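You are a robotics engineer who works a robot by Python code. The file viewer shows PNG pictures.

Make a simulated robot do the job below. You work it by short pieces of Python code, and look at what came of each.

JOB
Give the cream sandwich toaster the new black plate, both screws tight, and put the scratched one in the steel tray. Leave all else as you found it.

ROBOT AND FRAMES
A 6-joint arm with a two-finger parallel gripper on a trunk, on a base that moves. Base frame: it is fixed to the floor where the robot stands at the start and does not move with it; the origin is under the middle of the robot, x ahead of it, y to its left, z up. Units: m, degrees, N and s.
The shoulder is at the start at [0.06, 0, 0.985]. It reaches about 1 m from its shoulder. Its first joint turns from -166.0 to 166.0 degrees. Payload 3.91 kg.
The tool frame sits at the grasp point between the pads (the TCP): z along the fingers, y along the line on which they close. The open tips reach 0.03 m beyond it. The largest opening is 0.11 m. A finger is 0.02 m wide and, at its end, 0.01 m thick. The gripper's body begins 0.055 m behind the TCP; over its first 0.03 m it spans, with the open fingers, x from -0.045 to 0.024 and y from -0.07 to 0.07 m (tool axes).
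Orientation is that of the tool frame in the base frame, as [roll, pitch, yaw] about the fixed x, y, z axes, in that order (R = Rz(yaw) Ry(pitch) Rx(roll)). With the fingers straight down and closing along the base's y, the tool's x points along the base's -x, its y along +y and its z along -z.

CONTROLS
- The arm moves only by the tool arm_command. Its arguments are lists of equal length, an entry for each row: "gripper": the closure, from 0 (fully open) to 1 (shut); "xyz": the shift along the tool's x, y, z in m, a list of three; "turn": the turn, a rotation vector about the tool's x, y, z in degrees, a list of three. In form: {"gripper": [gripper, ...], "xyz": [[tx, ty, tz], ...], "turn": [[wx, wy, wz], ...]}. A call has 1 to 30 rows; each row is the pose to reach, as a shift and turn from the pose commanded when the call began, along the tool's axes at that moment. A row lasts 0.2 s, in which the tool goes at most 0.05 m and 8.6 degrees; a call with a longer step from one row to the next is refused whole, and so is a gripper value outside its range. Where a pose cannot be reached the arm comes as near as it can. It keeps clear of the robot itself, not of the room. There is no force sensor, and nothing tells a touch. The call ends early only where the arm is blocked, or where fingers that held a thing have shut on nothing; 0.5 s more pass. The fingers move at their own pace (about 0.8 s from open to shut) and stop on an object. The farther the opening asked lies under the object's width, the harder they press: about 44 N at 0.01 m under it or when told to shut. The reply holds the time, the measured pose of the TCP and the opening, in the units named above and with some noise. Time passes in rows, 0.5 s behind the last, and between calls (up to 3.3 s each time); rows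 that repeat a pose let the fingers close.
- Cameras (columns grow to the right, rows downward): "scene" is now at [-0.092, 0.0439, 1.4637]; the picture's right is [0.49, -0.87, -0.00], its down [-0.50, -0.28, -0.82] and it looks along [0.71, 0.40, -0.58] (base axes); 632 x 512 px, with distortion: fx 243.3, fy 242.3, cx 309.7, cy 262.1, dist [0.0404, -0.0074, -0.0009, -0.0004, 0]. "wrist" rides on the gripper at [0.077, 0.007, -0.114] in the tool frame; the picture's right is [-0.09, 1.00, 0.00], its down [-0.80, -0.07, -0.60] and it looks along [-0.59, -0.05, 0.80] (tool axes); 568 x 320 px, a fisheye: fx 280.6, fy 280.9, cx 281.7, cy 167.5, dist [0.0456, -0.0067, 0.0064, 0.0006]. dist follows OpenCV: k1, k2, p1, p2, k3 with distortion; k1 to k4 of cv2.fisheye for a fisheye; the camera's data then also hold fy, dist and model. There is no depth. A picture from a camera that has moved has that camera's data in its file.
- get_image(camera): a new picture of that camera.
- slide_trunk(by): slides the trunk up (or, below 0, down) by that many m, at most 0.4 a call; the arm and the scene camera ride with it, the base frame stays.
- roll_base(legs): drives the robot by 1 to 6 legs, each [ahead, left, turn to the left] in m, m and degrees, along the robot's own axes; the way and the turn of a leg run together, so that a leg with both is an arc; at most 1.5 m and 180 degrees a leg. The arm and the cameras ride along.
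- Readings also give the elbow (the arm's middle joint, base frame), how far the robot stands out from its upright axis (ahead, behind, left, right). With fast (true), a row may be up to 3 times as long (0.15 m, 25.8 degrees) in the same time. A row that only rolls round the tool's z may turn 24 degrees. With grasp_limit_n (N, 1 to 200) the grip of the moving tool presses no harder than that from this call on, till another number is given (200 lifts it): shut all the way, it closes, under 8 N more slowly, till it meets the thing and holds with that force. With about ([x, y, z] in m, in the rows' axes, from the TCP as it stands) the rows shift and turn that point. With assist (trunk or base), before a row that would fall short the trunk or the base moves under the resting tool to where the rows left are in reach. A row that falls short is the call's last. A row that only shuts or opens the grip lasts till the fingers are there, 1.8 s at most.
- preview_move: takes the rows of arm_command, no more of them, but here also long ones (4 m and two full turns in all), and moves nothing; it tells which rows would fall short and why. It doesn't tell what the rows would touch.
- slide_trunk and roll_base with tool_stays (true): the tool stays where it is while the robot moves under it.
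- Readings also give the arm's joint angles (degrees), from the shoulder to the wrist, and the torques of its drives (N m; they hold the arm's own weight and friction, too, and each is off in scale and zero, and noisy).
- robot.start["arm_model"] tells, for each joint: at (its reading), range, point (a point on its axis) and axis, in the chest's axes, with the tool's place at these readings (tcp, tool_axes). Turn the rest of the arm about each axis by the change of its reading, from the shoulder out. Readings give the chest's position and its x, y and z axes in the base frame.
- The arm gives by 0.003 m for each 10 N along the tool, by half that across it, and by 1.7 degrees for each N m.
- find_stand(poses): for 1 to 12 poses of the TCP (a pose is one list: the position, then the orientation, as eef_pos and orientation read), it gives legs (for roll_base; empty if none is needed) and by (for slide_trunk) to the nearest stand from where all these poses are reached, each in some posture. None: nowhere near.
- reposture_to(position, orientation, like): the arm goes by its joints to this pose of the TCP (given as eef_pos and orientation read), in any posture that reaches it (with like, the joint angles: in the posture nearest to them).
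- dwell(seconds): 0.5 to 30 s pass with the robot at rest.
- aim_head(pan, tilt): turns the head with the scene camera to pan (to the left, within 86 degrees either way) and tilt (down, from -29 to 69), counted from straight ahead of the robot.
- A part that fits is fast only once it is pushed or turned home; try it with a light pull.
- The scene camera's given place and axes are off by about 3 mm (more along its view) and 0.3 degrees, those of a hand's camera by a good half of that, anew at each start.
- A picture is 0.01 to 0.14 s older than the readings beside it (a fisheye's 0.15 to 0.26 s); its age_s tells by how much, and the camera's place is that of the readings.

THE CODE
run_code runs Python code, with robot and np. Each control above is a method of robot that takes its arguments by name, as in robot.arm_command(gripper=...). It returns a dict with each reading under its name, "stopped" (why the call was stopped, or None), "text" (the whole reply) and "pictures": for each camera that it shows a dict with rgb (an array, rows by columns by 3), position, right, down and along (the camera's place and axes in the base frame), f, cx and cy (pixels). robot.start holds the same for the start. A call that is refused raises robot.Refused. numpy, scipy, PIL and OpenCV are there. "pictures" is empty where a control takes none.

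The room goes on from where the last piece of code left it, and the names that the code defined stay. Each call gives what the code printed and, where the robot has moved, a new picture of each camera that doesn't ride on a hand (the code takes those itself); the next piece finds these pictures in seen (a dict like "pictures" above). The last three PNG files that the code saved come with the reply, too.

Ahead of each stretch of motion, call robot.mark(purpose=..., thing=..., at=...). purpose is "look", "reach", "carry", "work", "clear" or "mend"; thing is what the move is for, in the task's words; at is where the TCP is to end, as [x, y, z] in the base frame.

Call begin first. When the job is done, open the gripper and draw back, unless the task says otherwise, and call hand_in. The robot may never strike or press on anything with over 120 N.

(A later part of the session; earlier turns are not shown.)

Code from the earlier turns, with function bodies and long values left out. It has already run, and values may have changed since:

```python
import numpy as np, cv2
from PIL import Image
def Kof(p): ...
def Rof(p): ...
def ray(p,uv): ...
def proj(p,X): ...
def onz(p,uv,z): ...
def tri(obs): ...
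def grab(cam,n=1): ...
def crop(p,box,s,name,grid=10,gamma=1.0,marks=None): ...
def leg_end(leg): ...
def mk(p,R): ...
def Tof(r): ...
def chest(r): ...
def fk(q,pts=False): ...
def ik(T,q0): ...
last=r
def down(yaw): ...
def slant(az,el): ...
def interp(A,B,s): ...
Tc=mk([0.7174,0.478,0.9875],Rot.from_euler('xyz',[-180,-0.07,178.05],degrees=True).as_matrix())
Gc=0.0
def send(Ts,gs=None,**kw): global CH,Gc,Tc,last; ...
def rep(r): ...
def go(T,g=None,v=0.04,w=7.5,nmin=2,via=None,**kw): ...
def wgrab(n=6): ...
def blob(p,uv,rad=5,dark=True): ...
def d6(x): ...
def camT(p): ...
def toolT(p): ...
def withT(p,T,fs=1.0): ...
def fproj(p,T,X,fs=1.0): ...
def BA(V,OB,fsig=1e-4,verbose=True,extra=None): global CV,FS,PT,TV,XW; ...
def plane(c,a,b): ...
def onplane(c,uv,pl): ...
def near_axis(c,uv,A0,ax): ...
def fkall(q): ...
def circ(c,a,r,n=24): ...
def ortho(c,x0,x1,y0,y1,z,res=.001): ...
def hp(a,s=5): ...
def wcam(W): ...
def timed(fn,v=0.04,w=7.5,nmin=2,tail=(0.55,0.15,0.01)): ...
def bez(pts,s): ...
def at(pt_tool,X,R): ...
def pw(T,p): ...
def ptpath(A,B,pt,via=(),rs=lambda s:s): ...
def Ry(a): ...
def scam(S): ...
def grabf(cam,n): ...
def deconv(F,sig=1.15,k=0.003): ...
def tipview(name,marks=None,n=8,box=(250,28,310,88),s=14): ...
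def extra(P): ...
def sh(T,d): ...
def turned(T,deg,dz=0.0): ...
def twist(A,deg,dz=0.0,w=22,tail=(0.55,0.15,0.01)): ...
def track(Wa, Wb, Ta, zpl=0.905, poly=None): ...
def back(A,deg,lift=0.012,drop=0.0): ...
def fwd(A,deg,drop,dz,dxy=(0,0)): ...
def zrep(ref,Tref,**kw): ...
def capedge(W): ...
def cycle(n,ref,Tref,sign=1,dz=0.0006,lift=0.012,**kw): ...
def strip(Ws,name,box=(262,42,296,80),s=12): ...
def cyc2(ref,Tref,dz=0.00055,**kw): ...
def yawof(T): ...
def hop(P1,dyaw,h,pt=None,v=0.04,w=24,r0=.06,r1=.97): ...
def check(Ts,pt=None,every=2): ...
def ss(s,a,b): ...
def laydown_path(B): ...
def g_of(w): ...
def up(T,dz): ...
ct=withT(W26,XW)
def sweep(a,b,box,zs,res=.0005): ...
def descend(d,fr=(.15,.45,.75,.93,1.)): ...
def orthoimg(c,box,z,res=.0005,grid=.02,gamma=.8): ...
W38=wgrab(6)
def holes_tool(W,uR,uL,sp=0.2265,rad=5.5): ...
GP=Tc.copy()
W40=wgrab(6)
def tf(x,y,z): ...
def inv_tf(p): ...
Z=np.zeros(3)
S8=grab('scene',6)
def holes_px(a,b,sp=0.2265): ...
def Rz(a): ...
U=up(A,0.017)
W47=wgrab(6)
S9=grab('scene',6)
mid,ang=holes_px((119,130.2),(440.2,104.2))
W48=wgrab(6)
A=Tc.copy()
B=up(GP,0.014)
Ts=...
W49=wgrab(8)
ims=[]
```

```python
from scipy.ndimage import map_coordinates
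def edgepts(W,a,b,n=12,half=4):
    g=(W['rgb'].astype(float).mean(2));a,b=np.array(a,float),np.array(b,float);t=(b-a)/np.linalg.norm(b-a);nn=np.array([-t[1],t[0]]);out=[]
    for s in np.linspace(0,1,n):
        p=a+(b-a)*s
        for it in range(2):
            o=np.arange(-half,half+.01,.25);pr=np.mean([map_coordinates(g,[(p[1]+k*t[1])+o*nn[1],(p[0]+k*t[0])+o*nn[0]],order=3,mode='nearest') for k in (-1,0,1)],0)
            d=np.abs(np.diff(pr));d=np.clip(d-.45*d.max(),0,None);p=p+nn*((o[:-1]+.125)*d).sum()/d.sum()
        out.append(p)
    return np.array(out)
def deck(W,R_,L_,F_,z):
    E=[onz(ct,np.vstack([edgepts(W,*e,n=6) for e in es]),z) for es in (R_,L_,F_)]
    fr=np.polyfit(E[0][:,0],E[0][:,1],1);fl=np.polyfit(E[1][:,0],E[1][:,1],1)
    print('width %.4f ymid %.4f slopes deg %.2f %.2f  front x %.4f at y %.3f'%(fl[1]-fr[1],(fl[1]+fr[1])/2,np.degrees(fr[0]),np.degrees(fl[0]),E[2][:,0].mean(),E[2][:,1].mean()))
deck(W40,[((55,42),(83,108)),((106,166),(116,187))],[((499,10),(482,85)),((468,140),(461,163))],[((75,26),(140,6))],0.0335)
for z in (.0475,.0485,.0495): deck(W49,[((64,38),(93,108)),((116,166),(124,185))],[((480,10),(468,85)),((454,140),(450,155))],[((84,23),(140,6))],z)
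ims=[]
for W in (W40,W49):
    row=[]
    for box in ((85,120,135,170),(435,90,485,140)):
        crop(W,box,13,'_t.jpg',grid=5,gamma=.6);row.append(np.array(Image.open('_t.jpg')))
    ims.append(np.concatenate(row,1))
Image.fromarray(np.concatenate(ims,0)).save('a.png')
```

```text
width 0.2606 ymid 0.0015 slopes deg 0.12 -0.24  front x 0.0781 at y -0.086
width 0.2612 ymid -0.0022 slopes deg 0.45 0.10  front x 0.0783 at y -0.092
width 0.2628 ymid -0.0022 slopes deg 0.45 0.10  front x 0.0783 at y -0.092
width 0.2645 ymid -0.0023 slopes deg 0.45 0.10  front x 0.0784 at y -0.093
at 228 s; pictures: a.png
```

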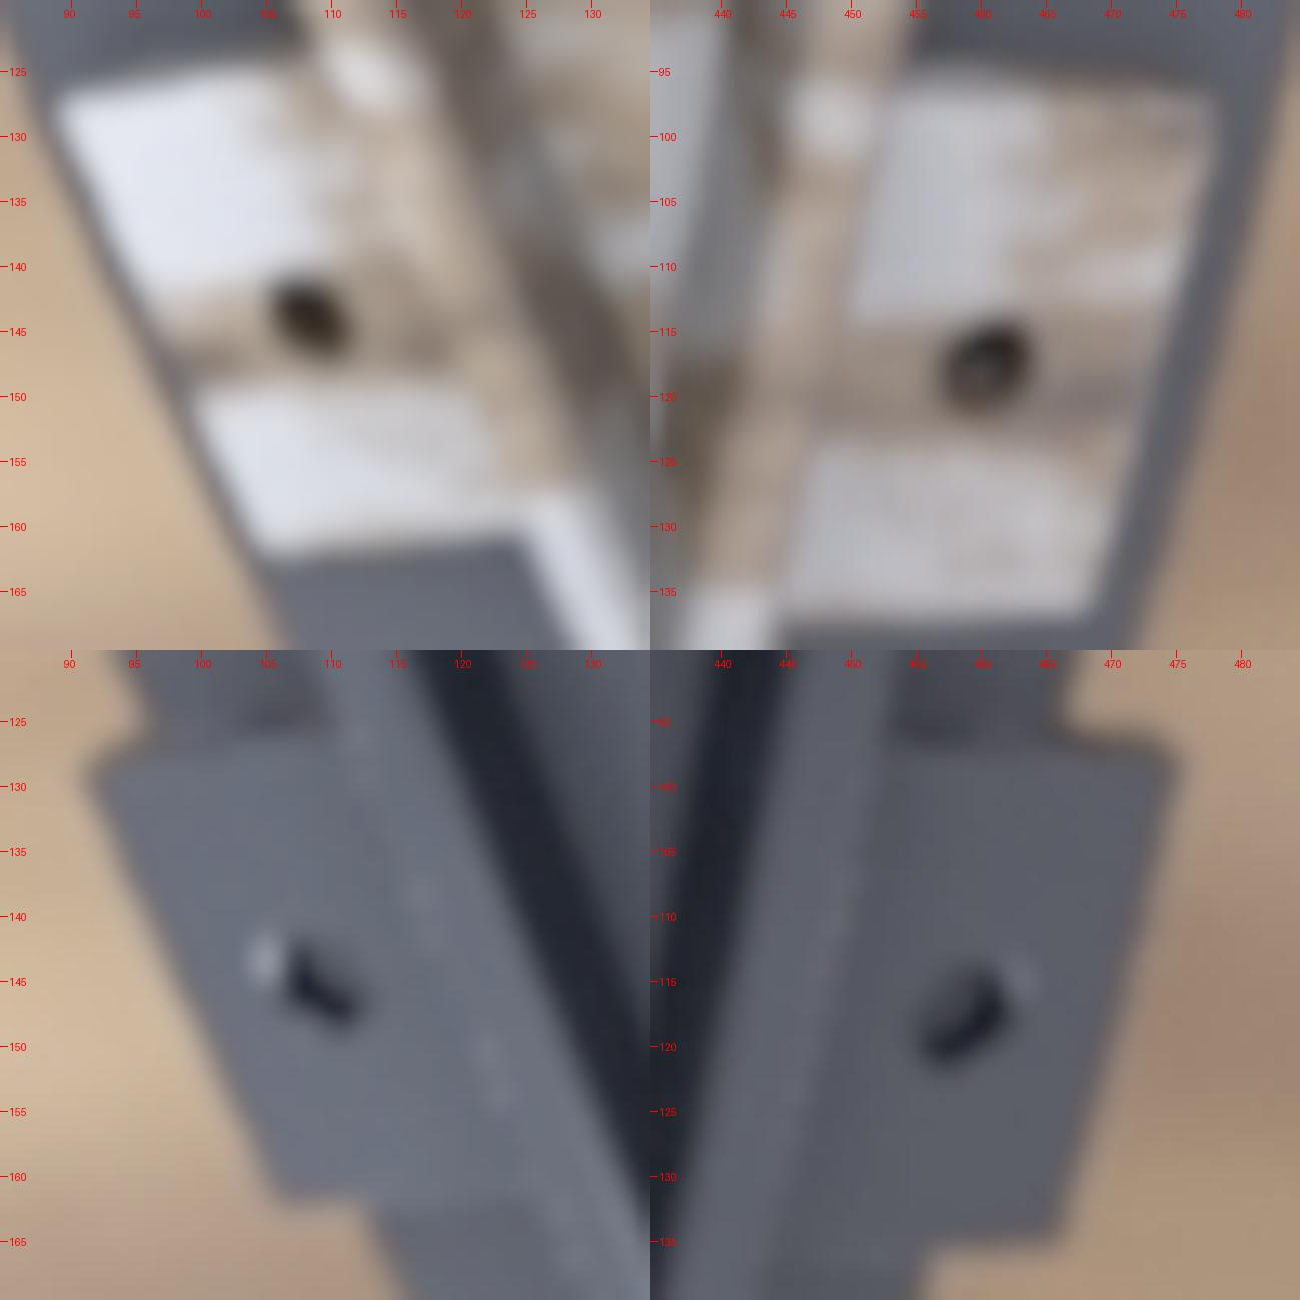

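```python
def lugs(c):
    P=onz(ct,c,0.03);k=0.2485/np.linalg.norm(P[:2].mean(0)-P[2:].mean(0));P=ct['position']+(P-ct['position'])*k;d=P[2:].mean(0)-P[:2].mean(0);print(P.mean(0),np.degrees(np.arctan2(-d[0],d[1])))
lugs([(88.5,127),(104.5,163),(478.5,96.5),(468.3,137)]);lugs([(91,128.7),(106.3,162.8),(475.8,97.5),(466,135.5)])
holes_px((108.4,144.2),(460.3,117.7));holes_px((108.6,145.2),(459.4,117.2))
Ts=[T@mk(Z,Rz(0.15)) for T in descend([0,-0.0018,0.006],fr=(.3,.7,.95,1.,1.))]
send(Ts);W50=wgrab(8)
def deck2(W,z):
    f=lambda x,y:tuple(proj(ct,[x,y,z]))
    deck(W,[(f(.072,-.13),f(.025,-.13)),(f(-.025,-.13),f(-.045,-.13))],[(f(.07,.13),f(.025,.13)),(f(-.023,.13),f(-.037,.13))],[(f(.0783,-.112),f(.0783,-.068))],z)
deck2(W40,.0335)
for z in (.040,.041,.042): deck2(W50,z)
```

```text
[0.     0.0005 0.0299] 0.0008383189481050132
[-0.0013  0.0001  0.032 ] -0.23702251603150598
mid [0.0003 0.0005 0.0292] angle -0.03
mid [-0.0001  0.      0.0296] angle -0.31
t 229.3 pos [0.7544, 0.5437, 0.9421] err mm [-1.1  0.9  1.1] deg [ 0.07  0.31 -0.05] gap 0.0114 
   q [-22.6, 37.1, 0.0, 80.3, 0.2, 62.7, 22.7] tau [0.1, -33.57, 2.01, -6.65, -0.94, -0.04, -0.13] chest z 0.9851 
width 0.2609 ymid 0.0014 slopes deg 0.44 -0.22  front x 0.0781 at y -0.089
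width 0.2588 ymid 0.0018 slopes deg -0.05 -0.49  front x 0.0777 at y -0.089
width 0.2605 ymid 0.0017 slopes deg -0.04 -0.47  front x 0.0777 at y -0.089
width 0.2622 ymid 0.0017 slopes deg -0.04 -0.47  front x 0.0777 at y -0.089
at 229 s; pictures: scene
```

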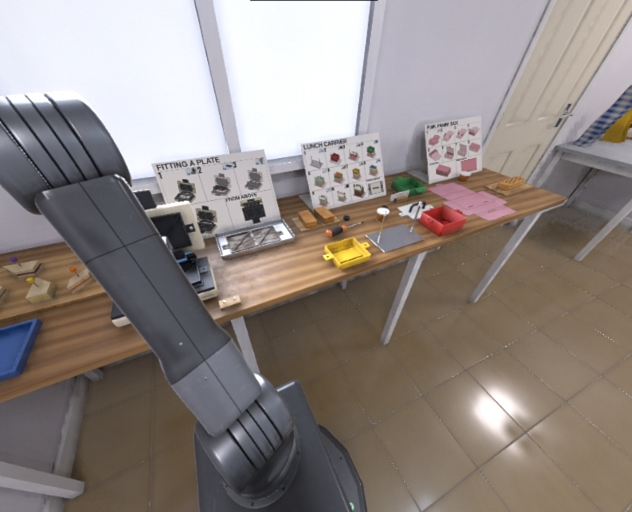

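```python
Ts=[T@mk(Z,Rz(-0.08)) for T in descend([0.0003,0.0005,0.0098],fr=(.2,.45,.7,.9,1.,1.))]
send(Ts);W51=wgrab(8)
for z in (.033,.034,.035): deck2(W51,z)
ims=[]
for W in (W40,W51):
    crop(W,(30,0,530,215),3,'_t.jpg',gamma=.6);ims.append(np.array(Image.open('_t.jpg')))
Image.fromarray(np.concatenate(ims,0)).save('a.png')
```

```text
t 230.6 pos [0.755, 0.5446, 0.9358] err mm [-0.2  1.3  4.6] deg [ 0.17 -0.69 -0.23] gap 0.0115 
   q [-22.7, 37.3, 0.0, 81.0, -0.2, 61.0, 23.0] tau [0.71, -24.46, 2.78, -4.21, -0.29, 0.05, -0.11] chest z 0.9864 
width 0.2544 ymid 0.0006 slopes deg -0.22 0.06  front x 0.0783 at y -0.089
width 0.2558 ymid 0.0008 slopes deg -0.73 0.02  front x 0.0783 at y -0.089
width 0.2575 ymid 0.0008 slopes deg -0.84 -0.04  front x 0.0784 at y -0.089
at 231 s; pictures: scene, a.png
```

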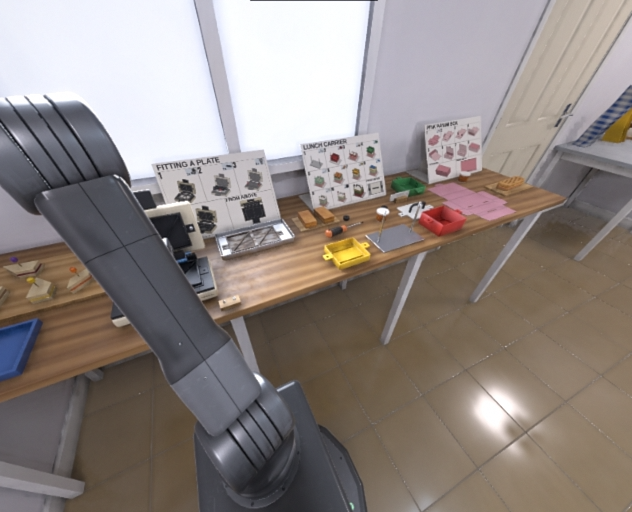

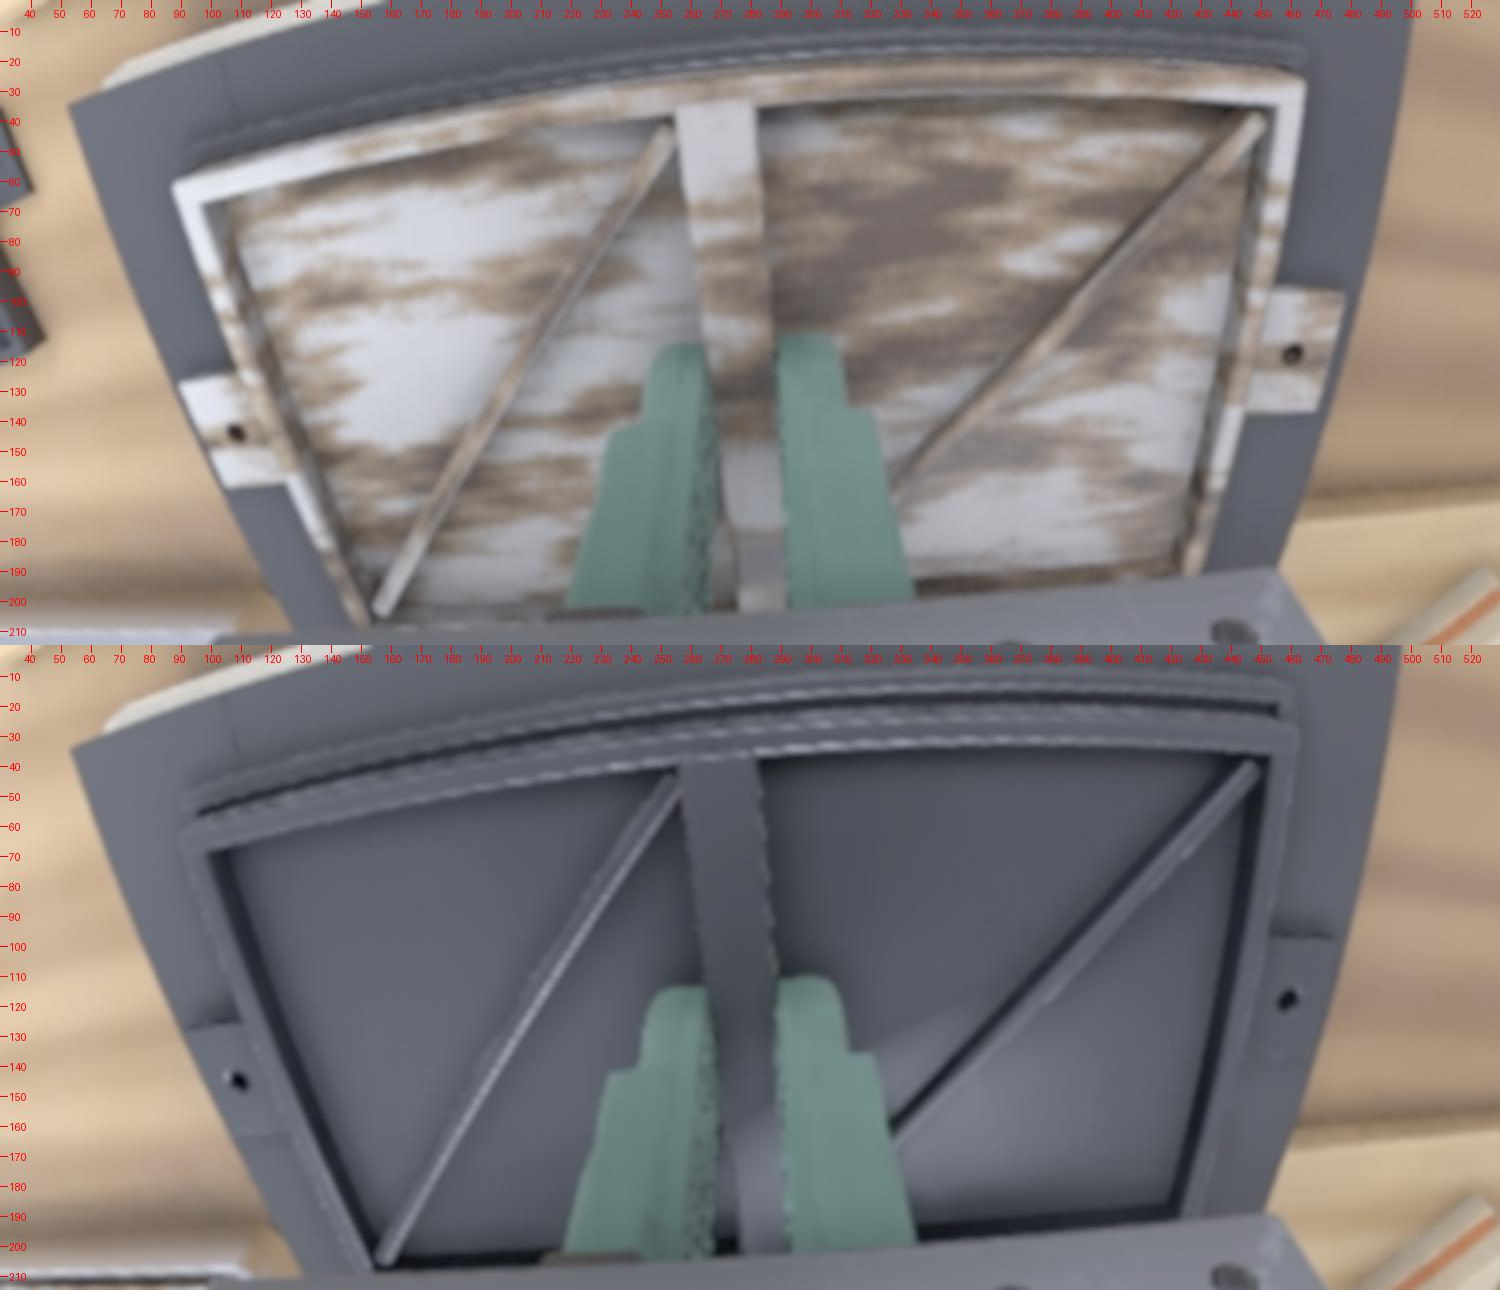

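```python
A=Tc.copy()
send([sh(A,d) for d in [(0.0003,0,-.0015),(.001,0,-.0018),(.0018,0,-.0015),(.002,0,-.0005),(.0018,0,.0005),(.0016,0,.0005),(.0016,0,.0005)]])
W52=wgrab(8)
for z in (.034,.035): deck2(W52,z)
ims=[]
for W in (W51,W52):
    crop(W,(30,0,530,215),3,'_t.jpg',gamma=.6);ims.append(np.array(Image.open('_t.jpg')))
Image.fromarray(np.concatenate(ims,0)).save('a.png')
```

```text
t 232.1 pos [0.7536, 0.5438, 0.9382] err mm [0.  0.7 7.5] deg [ 0.16 -0.59 -0.23] gap 0.0114 
   q [-22.8, 37.2, 0.0, 81.1, -0.2, 61.0, 23.1] tau [0.3, -24.68, 2.03, -2.71, -0.5, 0.11, 0.09] chest z 0.9863 
width 0.2568 ymid 0.0009 slopes deg -0.79 -0.33  front x 0.0775 at y -0.089
width 0.2587 ymid 0.0007 slopes deg -0.60 -0.28  front x 0.0775 at y -0.089
at 232 s; pictures: scene, a.png
```

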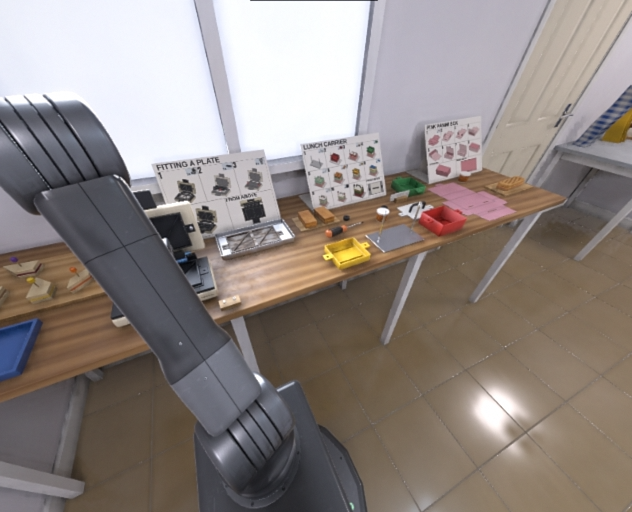

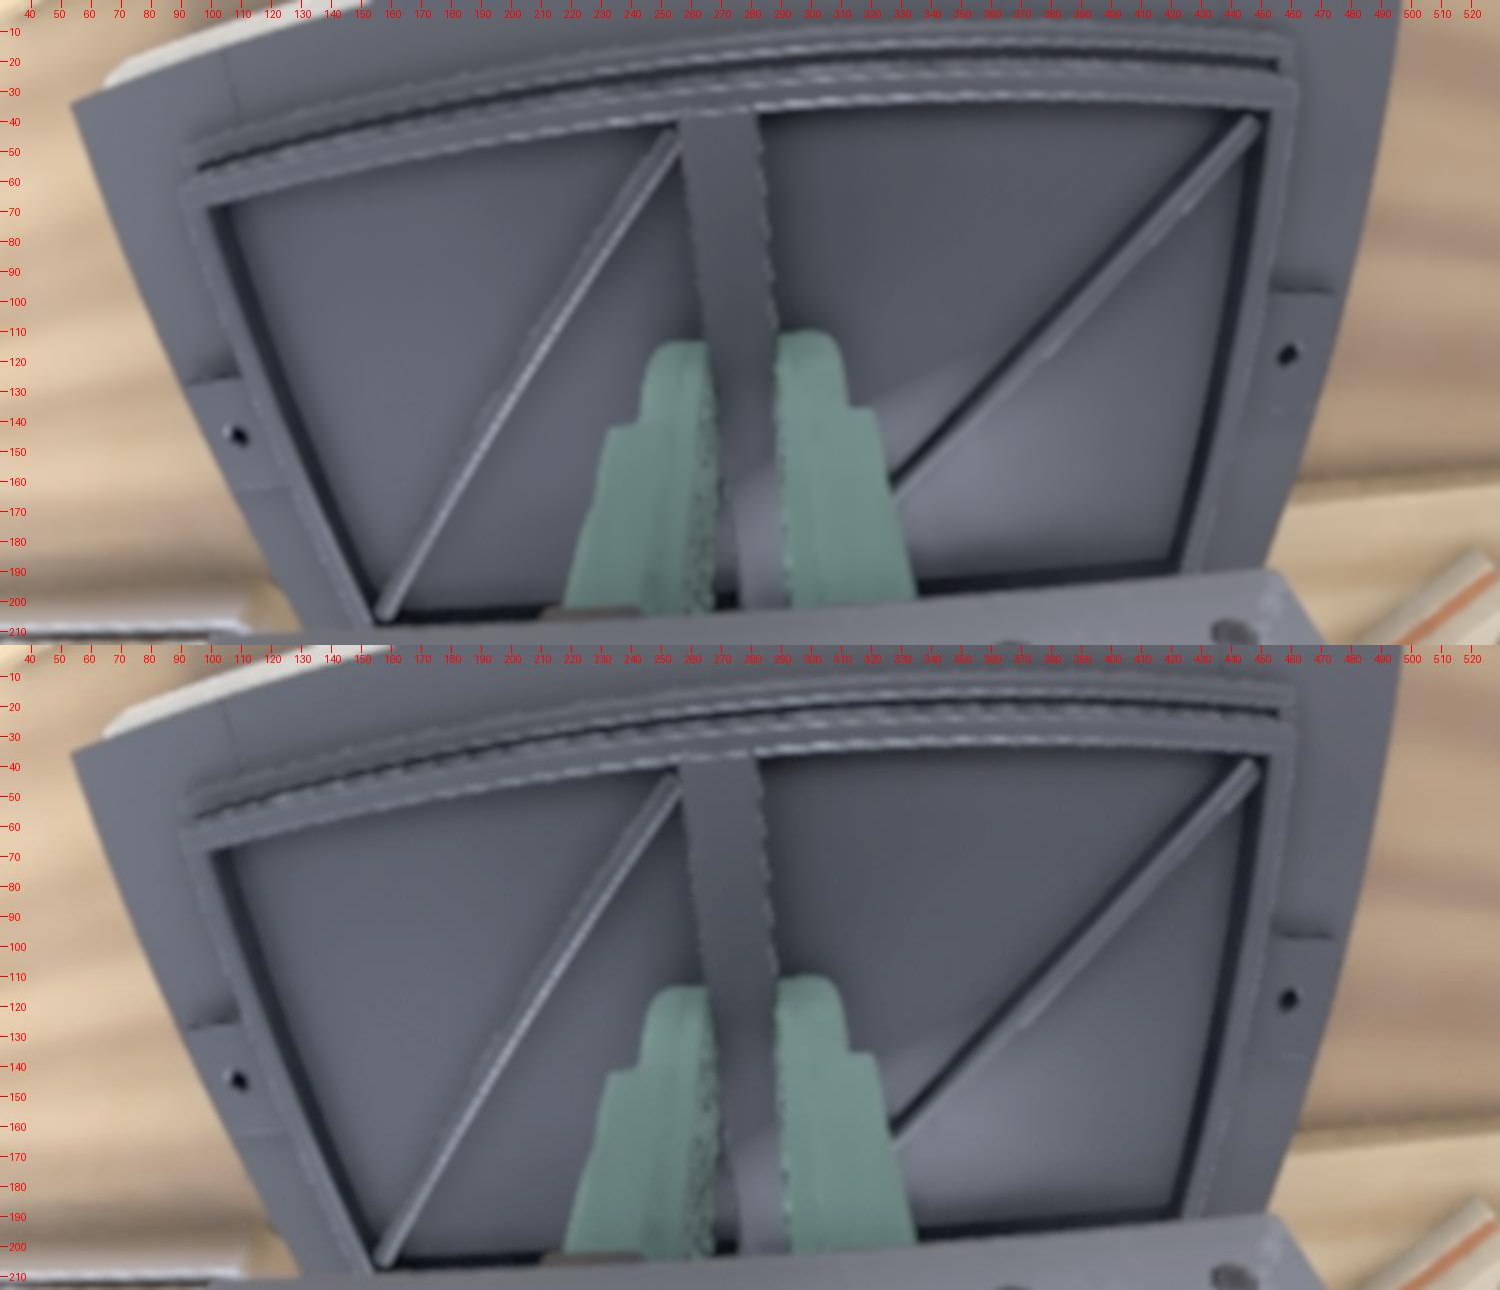

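```python
def grid_img(Ws,boxes,s,name,gamma=.6,dec=True):
    ims=[]
    for W in Ws:
        row=[];Q={'rgb':deconv(W['rgb'].astype(float),0.8,.02)} if dec else W
        for box in boxes:
            crop(Q,box,s,'_t.jpg',grid=5,gamma=gamma);row.append(np.array(Image.open('_t.jpg')))
        ims.append(np.concatenate(row,1))
    Image.fromarray(np.concatenate(ims,0)).save(name)
W52=wgrab(16)
grid_img((W40,W52),((80,38,125,78),(245,5,290,45),(425,3,470,43)),11,'a.png')
grid_img((W40,W52),((85,120,135,170),(435,90,485,140)),12,'b.png')
def prof(W,y,z):
    xs=np.arange(.046,.066,.0005);g=W['rgb'].astype(float).mean(2);o=[]
    for yy in np.arange(y-.012,y+.012,.001):
        uv=proj(ct,np.c_[xs,np.full(len(xs),yy),np.full(len(xs),z)]);o.append(map_coordinates(g,[uv[:,1],uv[:,0]],order=1))
    return np.mean(o,0).round().astype(int)
print((np.arange(.046,.066,.0005)*1e3).round(1).tolist())
for y in (-.08,.08):
    for W in (W40,W50,W51,W52): print(y,prof(W,y,.033).tolist())
```

```text
[46.0, 46.5, 47.0, 47.5, 48.0, 48.5, 49.0, 49.5, 50.0, 50.5, 51.0, 51.5, 52.0, 52.5, 53.0, 53.5, 54.0, 54.5, 55.0, 55.5, 56.0, 56.5, 57.0, 57.5, 58.0, 58.5, 59.0, 59.5, 60.0, 60.5, 61.0, 61.5, 62.0, 62.5, 63.0, 63.5, 64.0, 64.5, 65.0, 65.5, 66.0]
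-0.08 [104, 98, 93, 89, 87, 86, 86, 90, 108, 143, 180, 202, 209, 208, 206, 204, 202, 199, 188, 166, 136, 108, 83, 59, 43, 40, 42, 43, 45, 48, 52, 54, 54, 49, 46, 45, 46, 48, 50, 52, 53]
-0.08 [42, 40, 39, 37, 36, 37, 43, 53, 62, 64, 62, 60, 60, 60, 61, 63, 64, 65, 69, 73, 68, 52, 33, 21, 22, 31, 38, 42, 43, 44, 47, 50, 52, 50, 45, 41, 41, 42, 44, 46, 47]
-0.08 [42, 41, 39, 38, 36, 36, 40, 50, 61, 66, 65, 63, 62, 62, 63, 64, 65, 63, 61, 60, 56, 43, 28, 19, 22, 31, 40, 45, 46, 47, 49, 53, 55, 54, 50, 46, 45, 47, 48, 50, 52]
-0.08 [42, 41, 39, 38, 36, 35, 37, 46, 58, 65, 66, 64, 62, 62, 63, 64, 65, 64, 61, 59, 54, 42, 29, 28, 36, 42, 44, 45, 47, 51, 53, 52, 48, 46, 45, 46, 48, 50, 52, 54, 55]
0.08 [55, 50, 46, 42, 38, 36, 35, 34, 42, 67, 102, 127, 134, 129, 120, 111, 105, 101, 100, 97, 89, 82, 79, 70, 56, 51, 52, 49, 45, 47, 52, 56, 55, 51, 46, 43, 44, 46, 48, 49, 51]
0.08 [28, 26, 24, 22, 20, 19, 20, 29, 45, 58, 60, 56, 52, 51, 52, 54, 56, 58, 58, 60, 61, 56, 41, 26, 17, 17, 26, 40, 51, 51, 48, 47, 50, 54, 54, 50, 44, 42, 42, 43, 45]
0.08 [30, 28, 26, 24, 22, 20, 21, 28, 44, 59, 62, 58, 54, 54, 54, 56, 58, 60, 58, 58, 57, 51, 37, 24, 18, 18, 25, 40, 53, 56, 52, 51, 53, 57, 58, 54, 49, 44, 43, 45, 46]
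0.08 [31, 29, 27, 24, 22, 20, 20, 27, 42, 57, 62, 59, 55, 54, 55, 56, 58, 60, 58, 55, 51, 42, 28, 17, 19, 34, 50, 55, 52, 49, 51, 55, 57, 55, 50, 45, 43, 44, 46, 48, 50]
at 232 s; pictures: a.png, b.png
```

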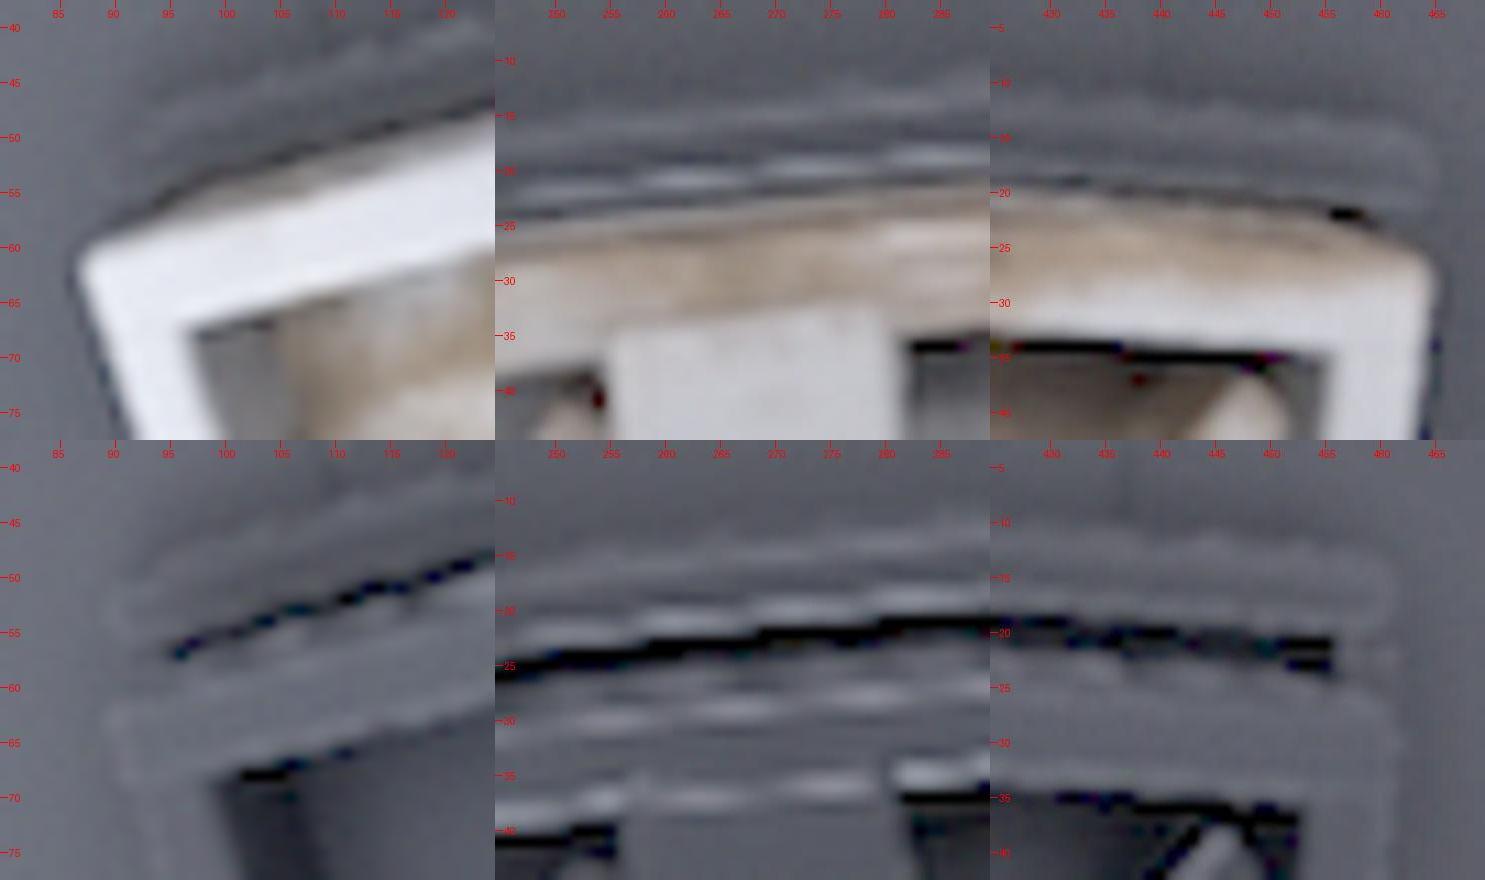

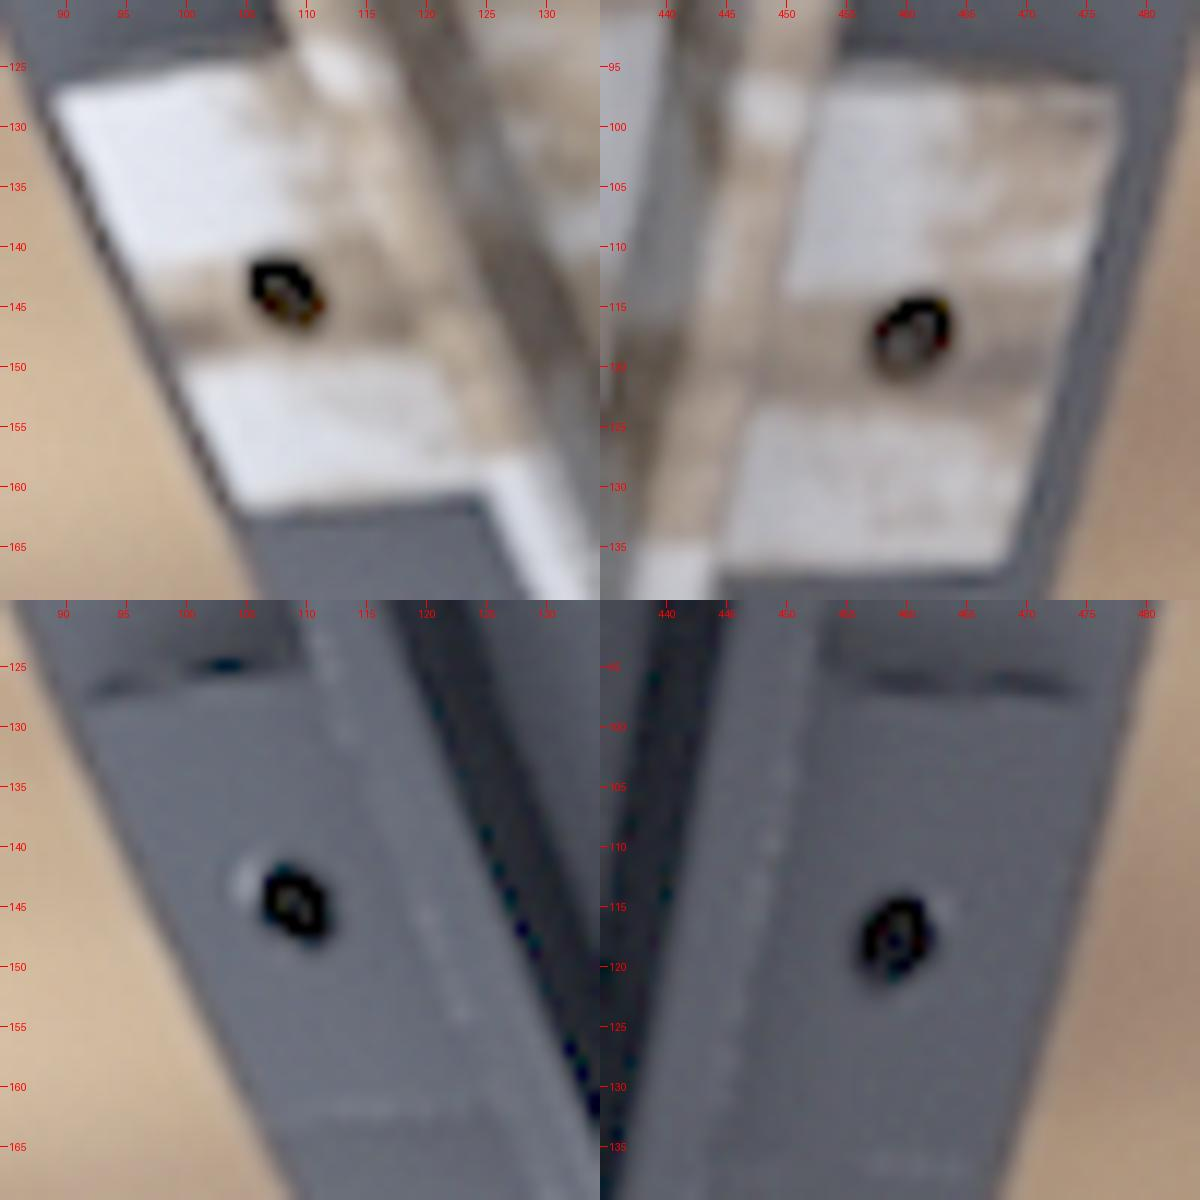

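```python
A=Tc.copy()
send([A@mk(np.array(d[:3]),Rz(d[3])) for d in [(0,0,-.003,0),(0,0,-.005,-.25),(.0001,0,-.005,-.55),(.0001,0,-.004,-.6),(.0001,0,-.002,-.55),(0,0,-.001,-.5),(0,0,-.001,-.5)]])
W53=wgrab(10)
for z in (.035,.036): deck2(W53,z)
for y in (-.08,.08): print(y,prof(W53,y,.033).tolist())
grid_img((W52,W53),((80,38,125,78),(245,5,290,45),(425,3,470,43)),11,'a.png')
```

```text
t 233.6 pos [0.7531, 0.5428, 0.9361] err mm [-0.5 -0.3  4.4] deg [-0.28  0.67 -0.33] gap 0.0114 
   q [-22.7, 37.6, 0.0, 80.6, 0.2, 62.4, 22.4] tau [1.14, -28.39, 2.42, -4.14, -1.25, 0.22, -0.28] chest z 0.9847 
width 0.2600 ymid 0.0013 slopes deg 0.66 -0.35  front x 0.0772 at y -0.089
width 0.2617 ymid 0.0012 slopes deg 0.59 -0.36  front x 0.0772 at y -0.089
-0.08 [42, 41, 39, 38, 36, 35, 37, 44, 56, 64, 66, 63, 62, 61, 61, 63, 64, 63, 60, 58, 55, 48, 41, 38, 37, 39, 43, 48, 52, 51, 47, 44, 43, 45, 47, 49, 51, 52, 54, 55, 56]
0.08 [29, 27, 25, 23, 21, 19, 20, 28, 44, 58, 62, 58, 54, 53, 54, 55, 58, 59, 58, 57, 56, 55, 54, 48, 42, 41, 46, 52, 55, 53, 48, 43, 43, 44, 46, 48, 50, 51, 52, 53, 53]
at 234 s; pictures: scene, a.png
```

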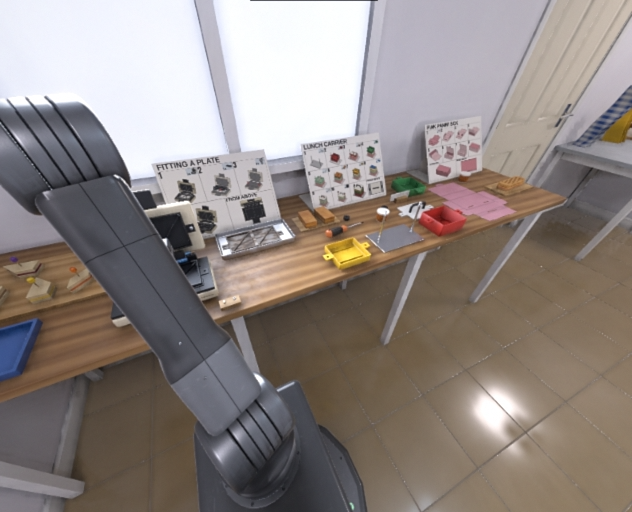

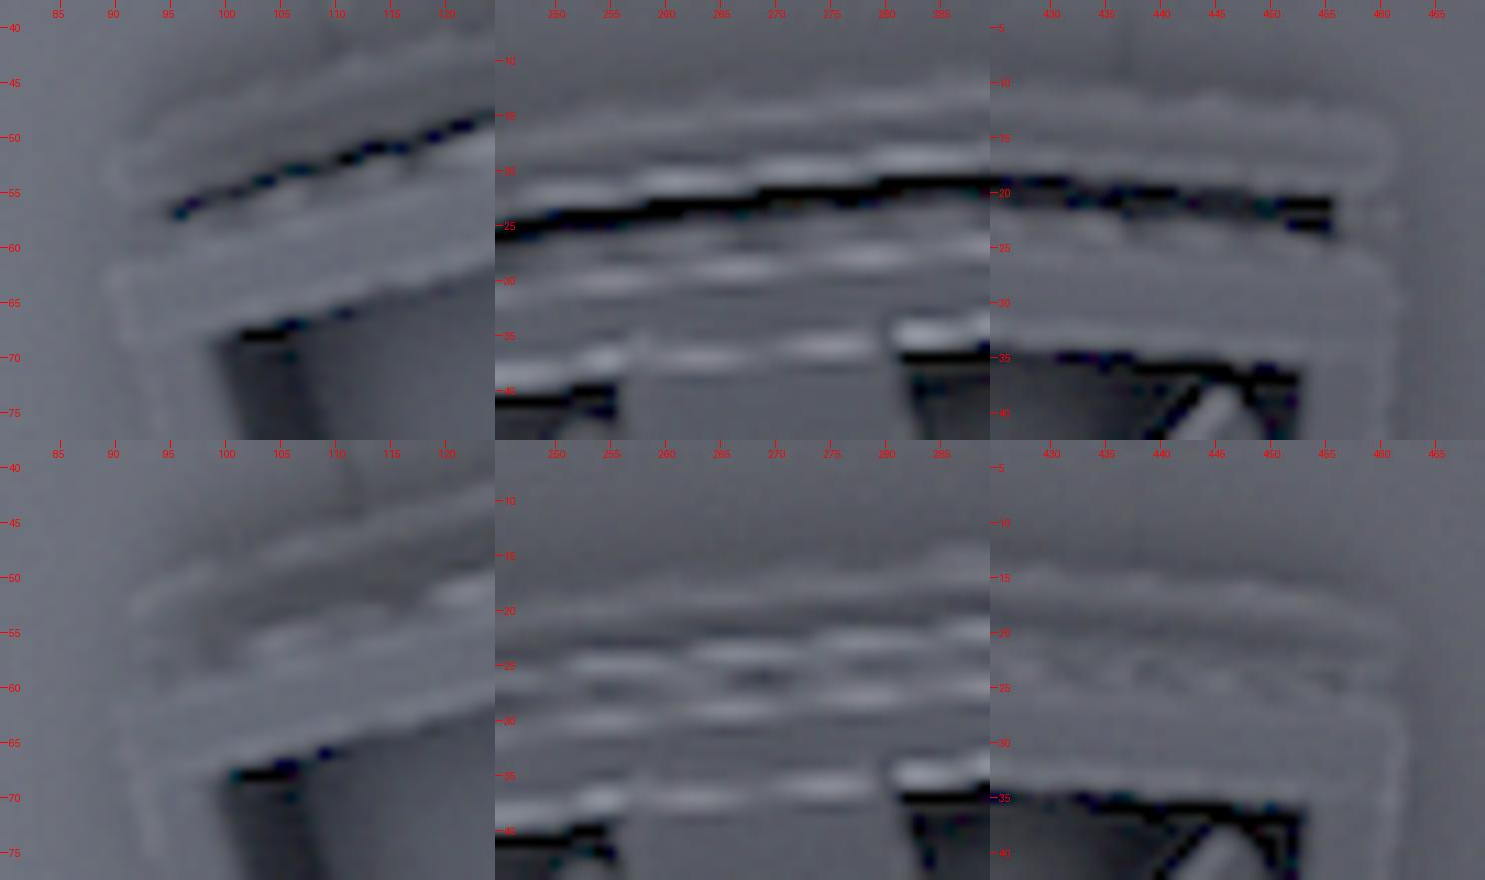

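```python
A=Tc.copy()
send([A@mk(np.array(d[:3]),Rz(d[3])) for d in [(-.0005,0,-.0005,0),(-.0012,0,-.0007,.05),(-.002,0,-.0007,.1),(-.0024,0,0,.1),(-.002,0,.001,.1),(-.0014,0,.001,.1),(-.0014,0,.001,.1)]])
W54=wgrab(10)
for z in (.035,.036): deck2(W54,z)
for y in (-.08,.08): print(y,prof(W54,y,.033).tolist())
grid_img((W40,W54),((80,38,125,78),(245,5,290,45),(425,3,470,43)),11,'a.png')
grid_img((W40,W54),((85,120,135,170),(435,90,485,140)),12,'b.png')
```

```text
t 235.1 pos [0.7543, 0.5435, 0.936] err mm [-0.7  0.2  5.3] deg [-0.1   0.89 -0.13] gap 0.0114 
   q [-22.6, 37.9, 0.0, 80.2, 0.3, 62.8, 22.3] tau [0.69, -28.27, 2.35, -4.75, -0.97, -0.29, -0.14] chest z 0.9847 
width 0.2611 ymid 0.0012 slopes deg 1.17 -0.68  front x 0.0771 at y -0.089
width 0.2628 ymid 0.0012 slopes deg 1.12 -0.68  front x 0.0772 at y -0.089
-0.08 [42, 41, 39, 37, 36, 35, 37, 44, 56, 64, 65, 63, 61, 61, 61, 62, 64, 63, 60, 57, 53, 43, 33, 33, 38, 41, 42, 44, 47, 51, 52, 50, 46, 45, 45, 47, 49, 51, 52, 54, 55]
0.08 [29, 27, 25, 22, 21, 19, 20, 28, 44, 57, 61, 57, 53, 53, 53, 55, 57, 59, 57, 54, 51, 46, 44, 49, 50, 46, 44, 47, 53, 56, 55, 49, 44, 43, 44, 46, 48, 49, 51, 52, 53]
at 235 s; pictures: scene, a.png, b.png
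```

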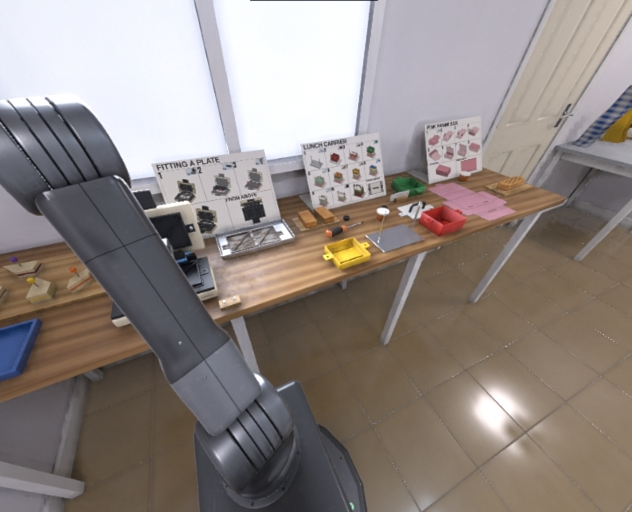

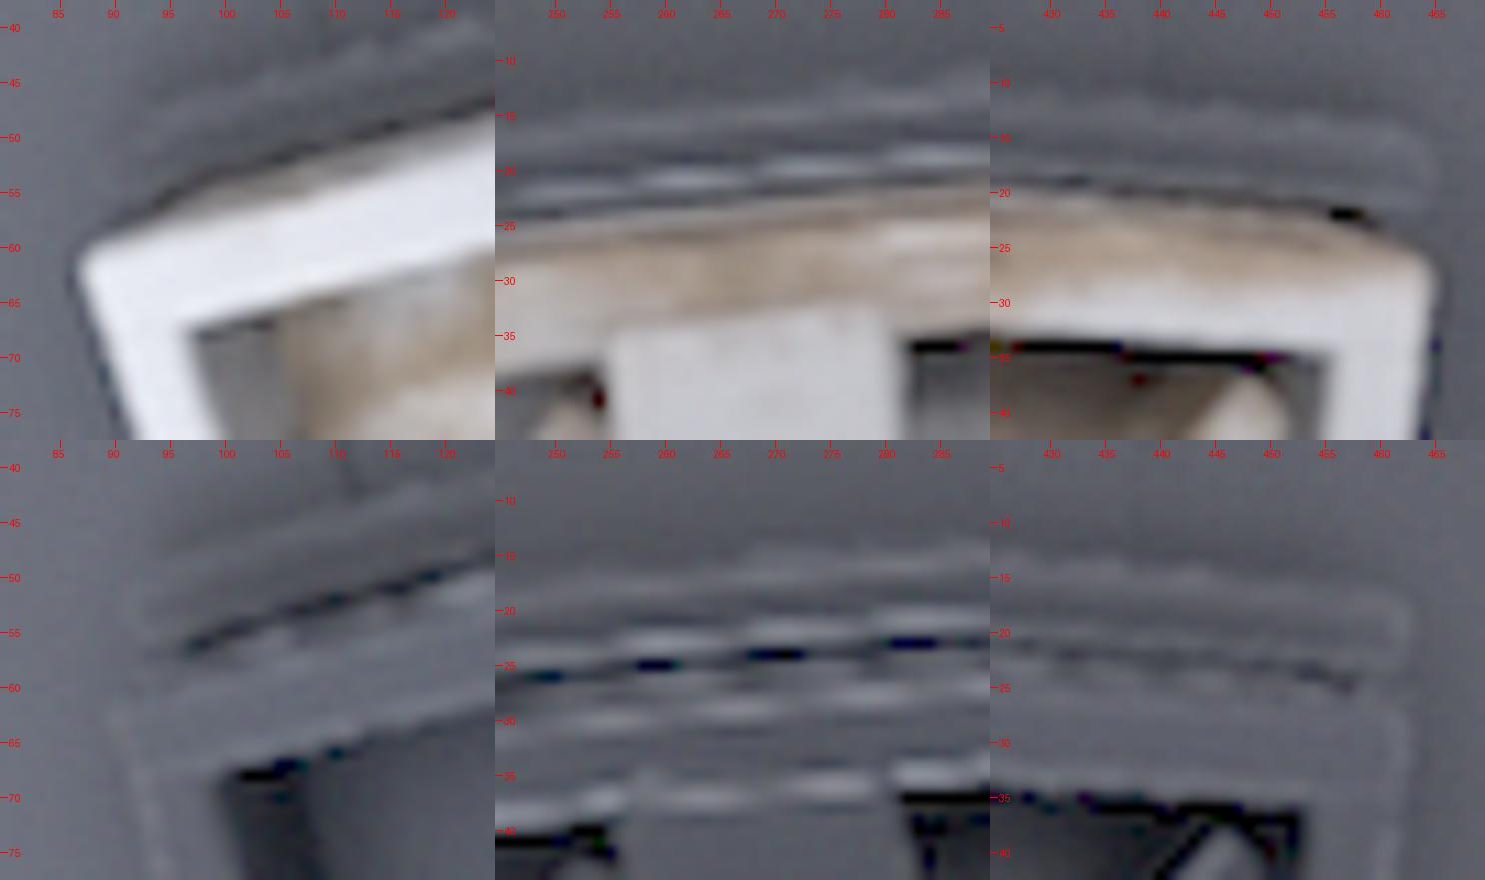

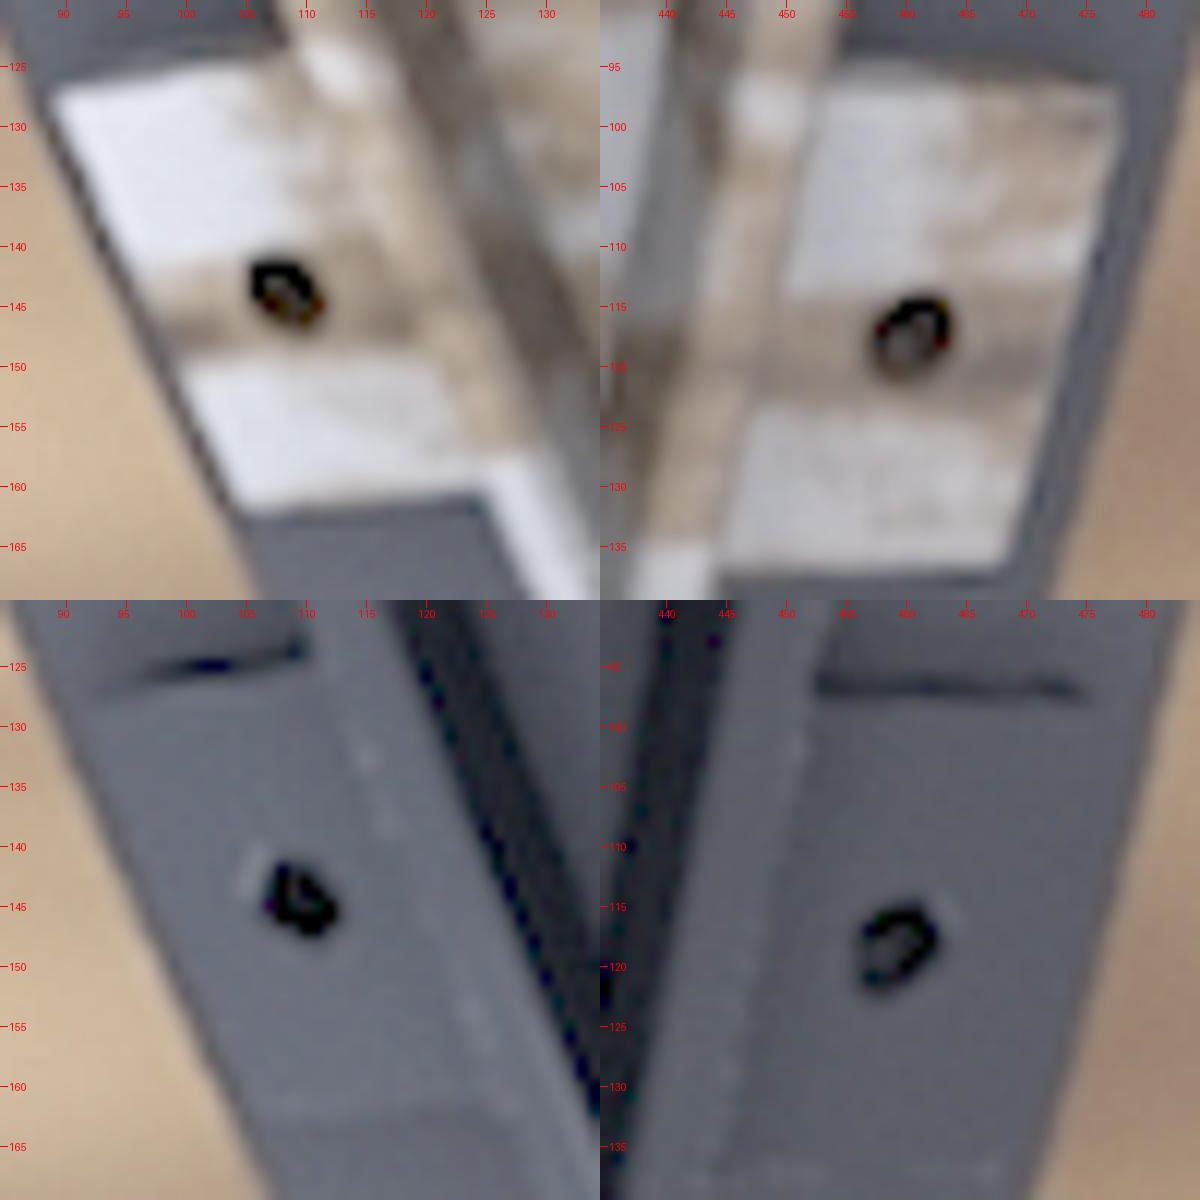

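```python
A=up(Tc,.002)
robot.mark(purpose='clear',thing="the new black plate",at=[*A[:2,3],0.96])
h=0.960-A[2,3]
send([A,A,A,up(A,.15*h),up(A,.55*h),up(A,.9*h),up(A,h),up(A,h)],[g_of(.028)]*8)
W55=wgrab(12)
grid_img((W38,W55),((75,20,135,70),(250,5,310,55),(420,3,480,53)),8,'a.png')
grid_img((W38,W55),((100,100,185,205),(395,75,480,180)),6,'b.png')
```

```text
t 236.8 pos [0.7525, 0.5433, 0.9626] err mm [-2.5  0.   2.6] deg [-0.18 -0.22 -0.13] gap 0.0282 
   q [-22.7, 35.4, 0.0, 79.5, -0.2, 65.0, 22.6] tau [-0.59, -29.85, 2.06, -6.08, -0.75, 0.07, -0.06] chest z 0.9846
at 237 s; pictures: scene, a.png, b.png
```

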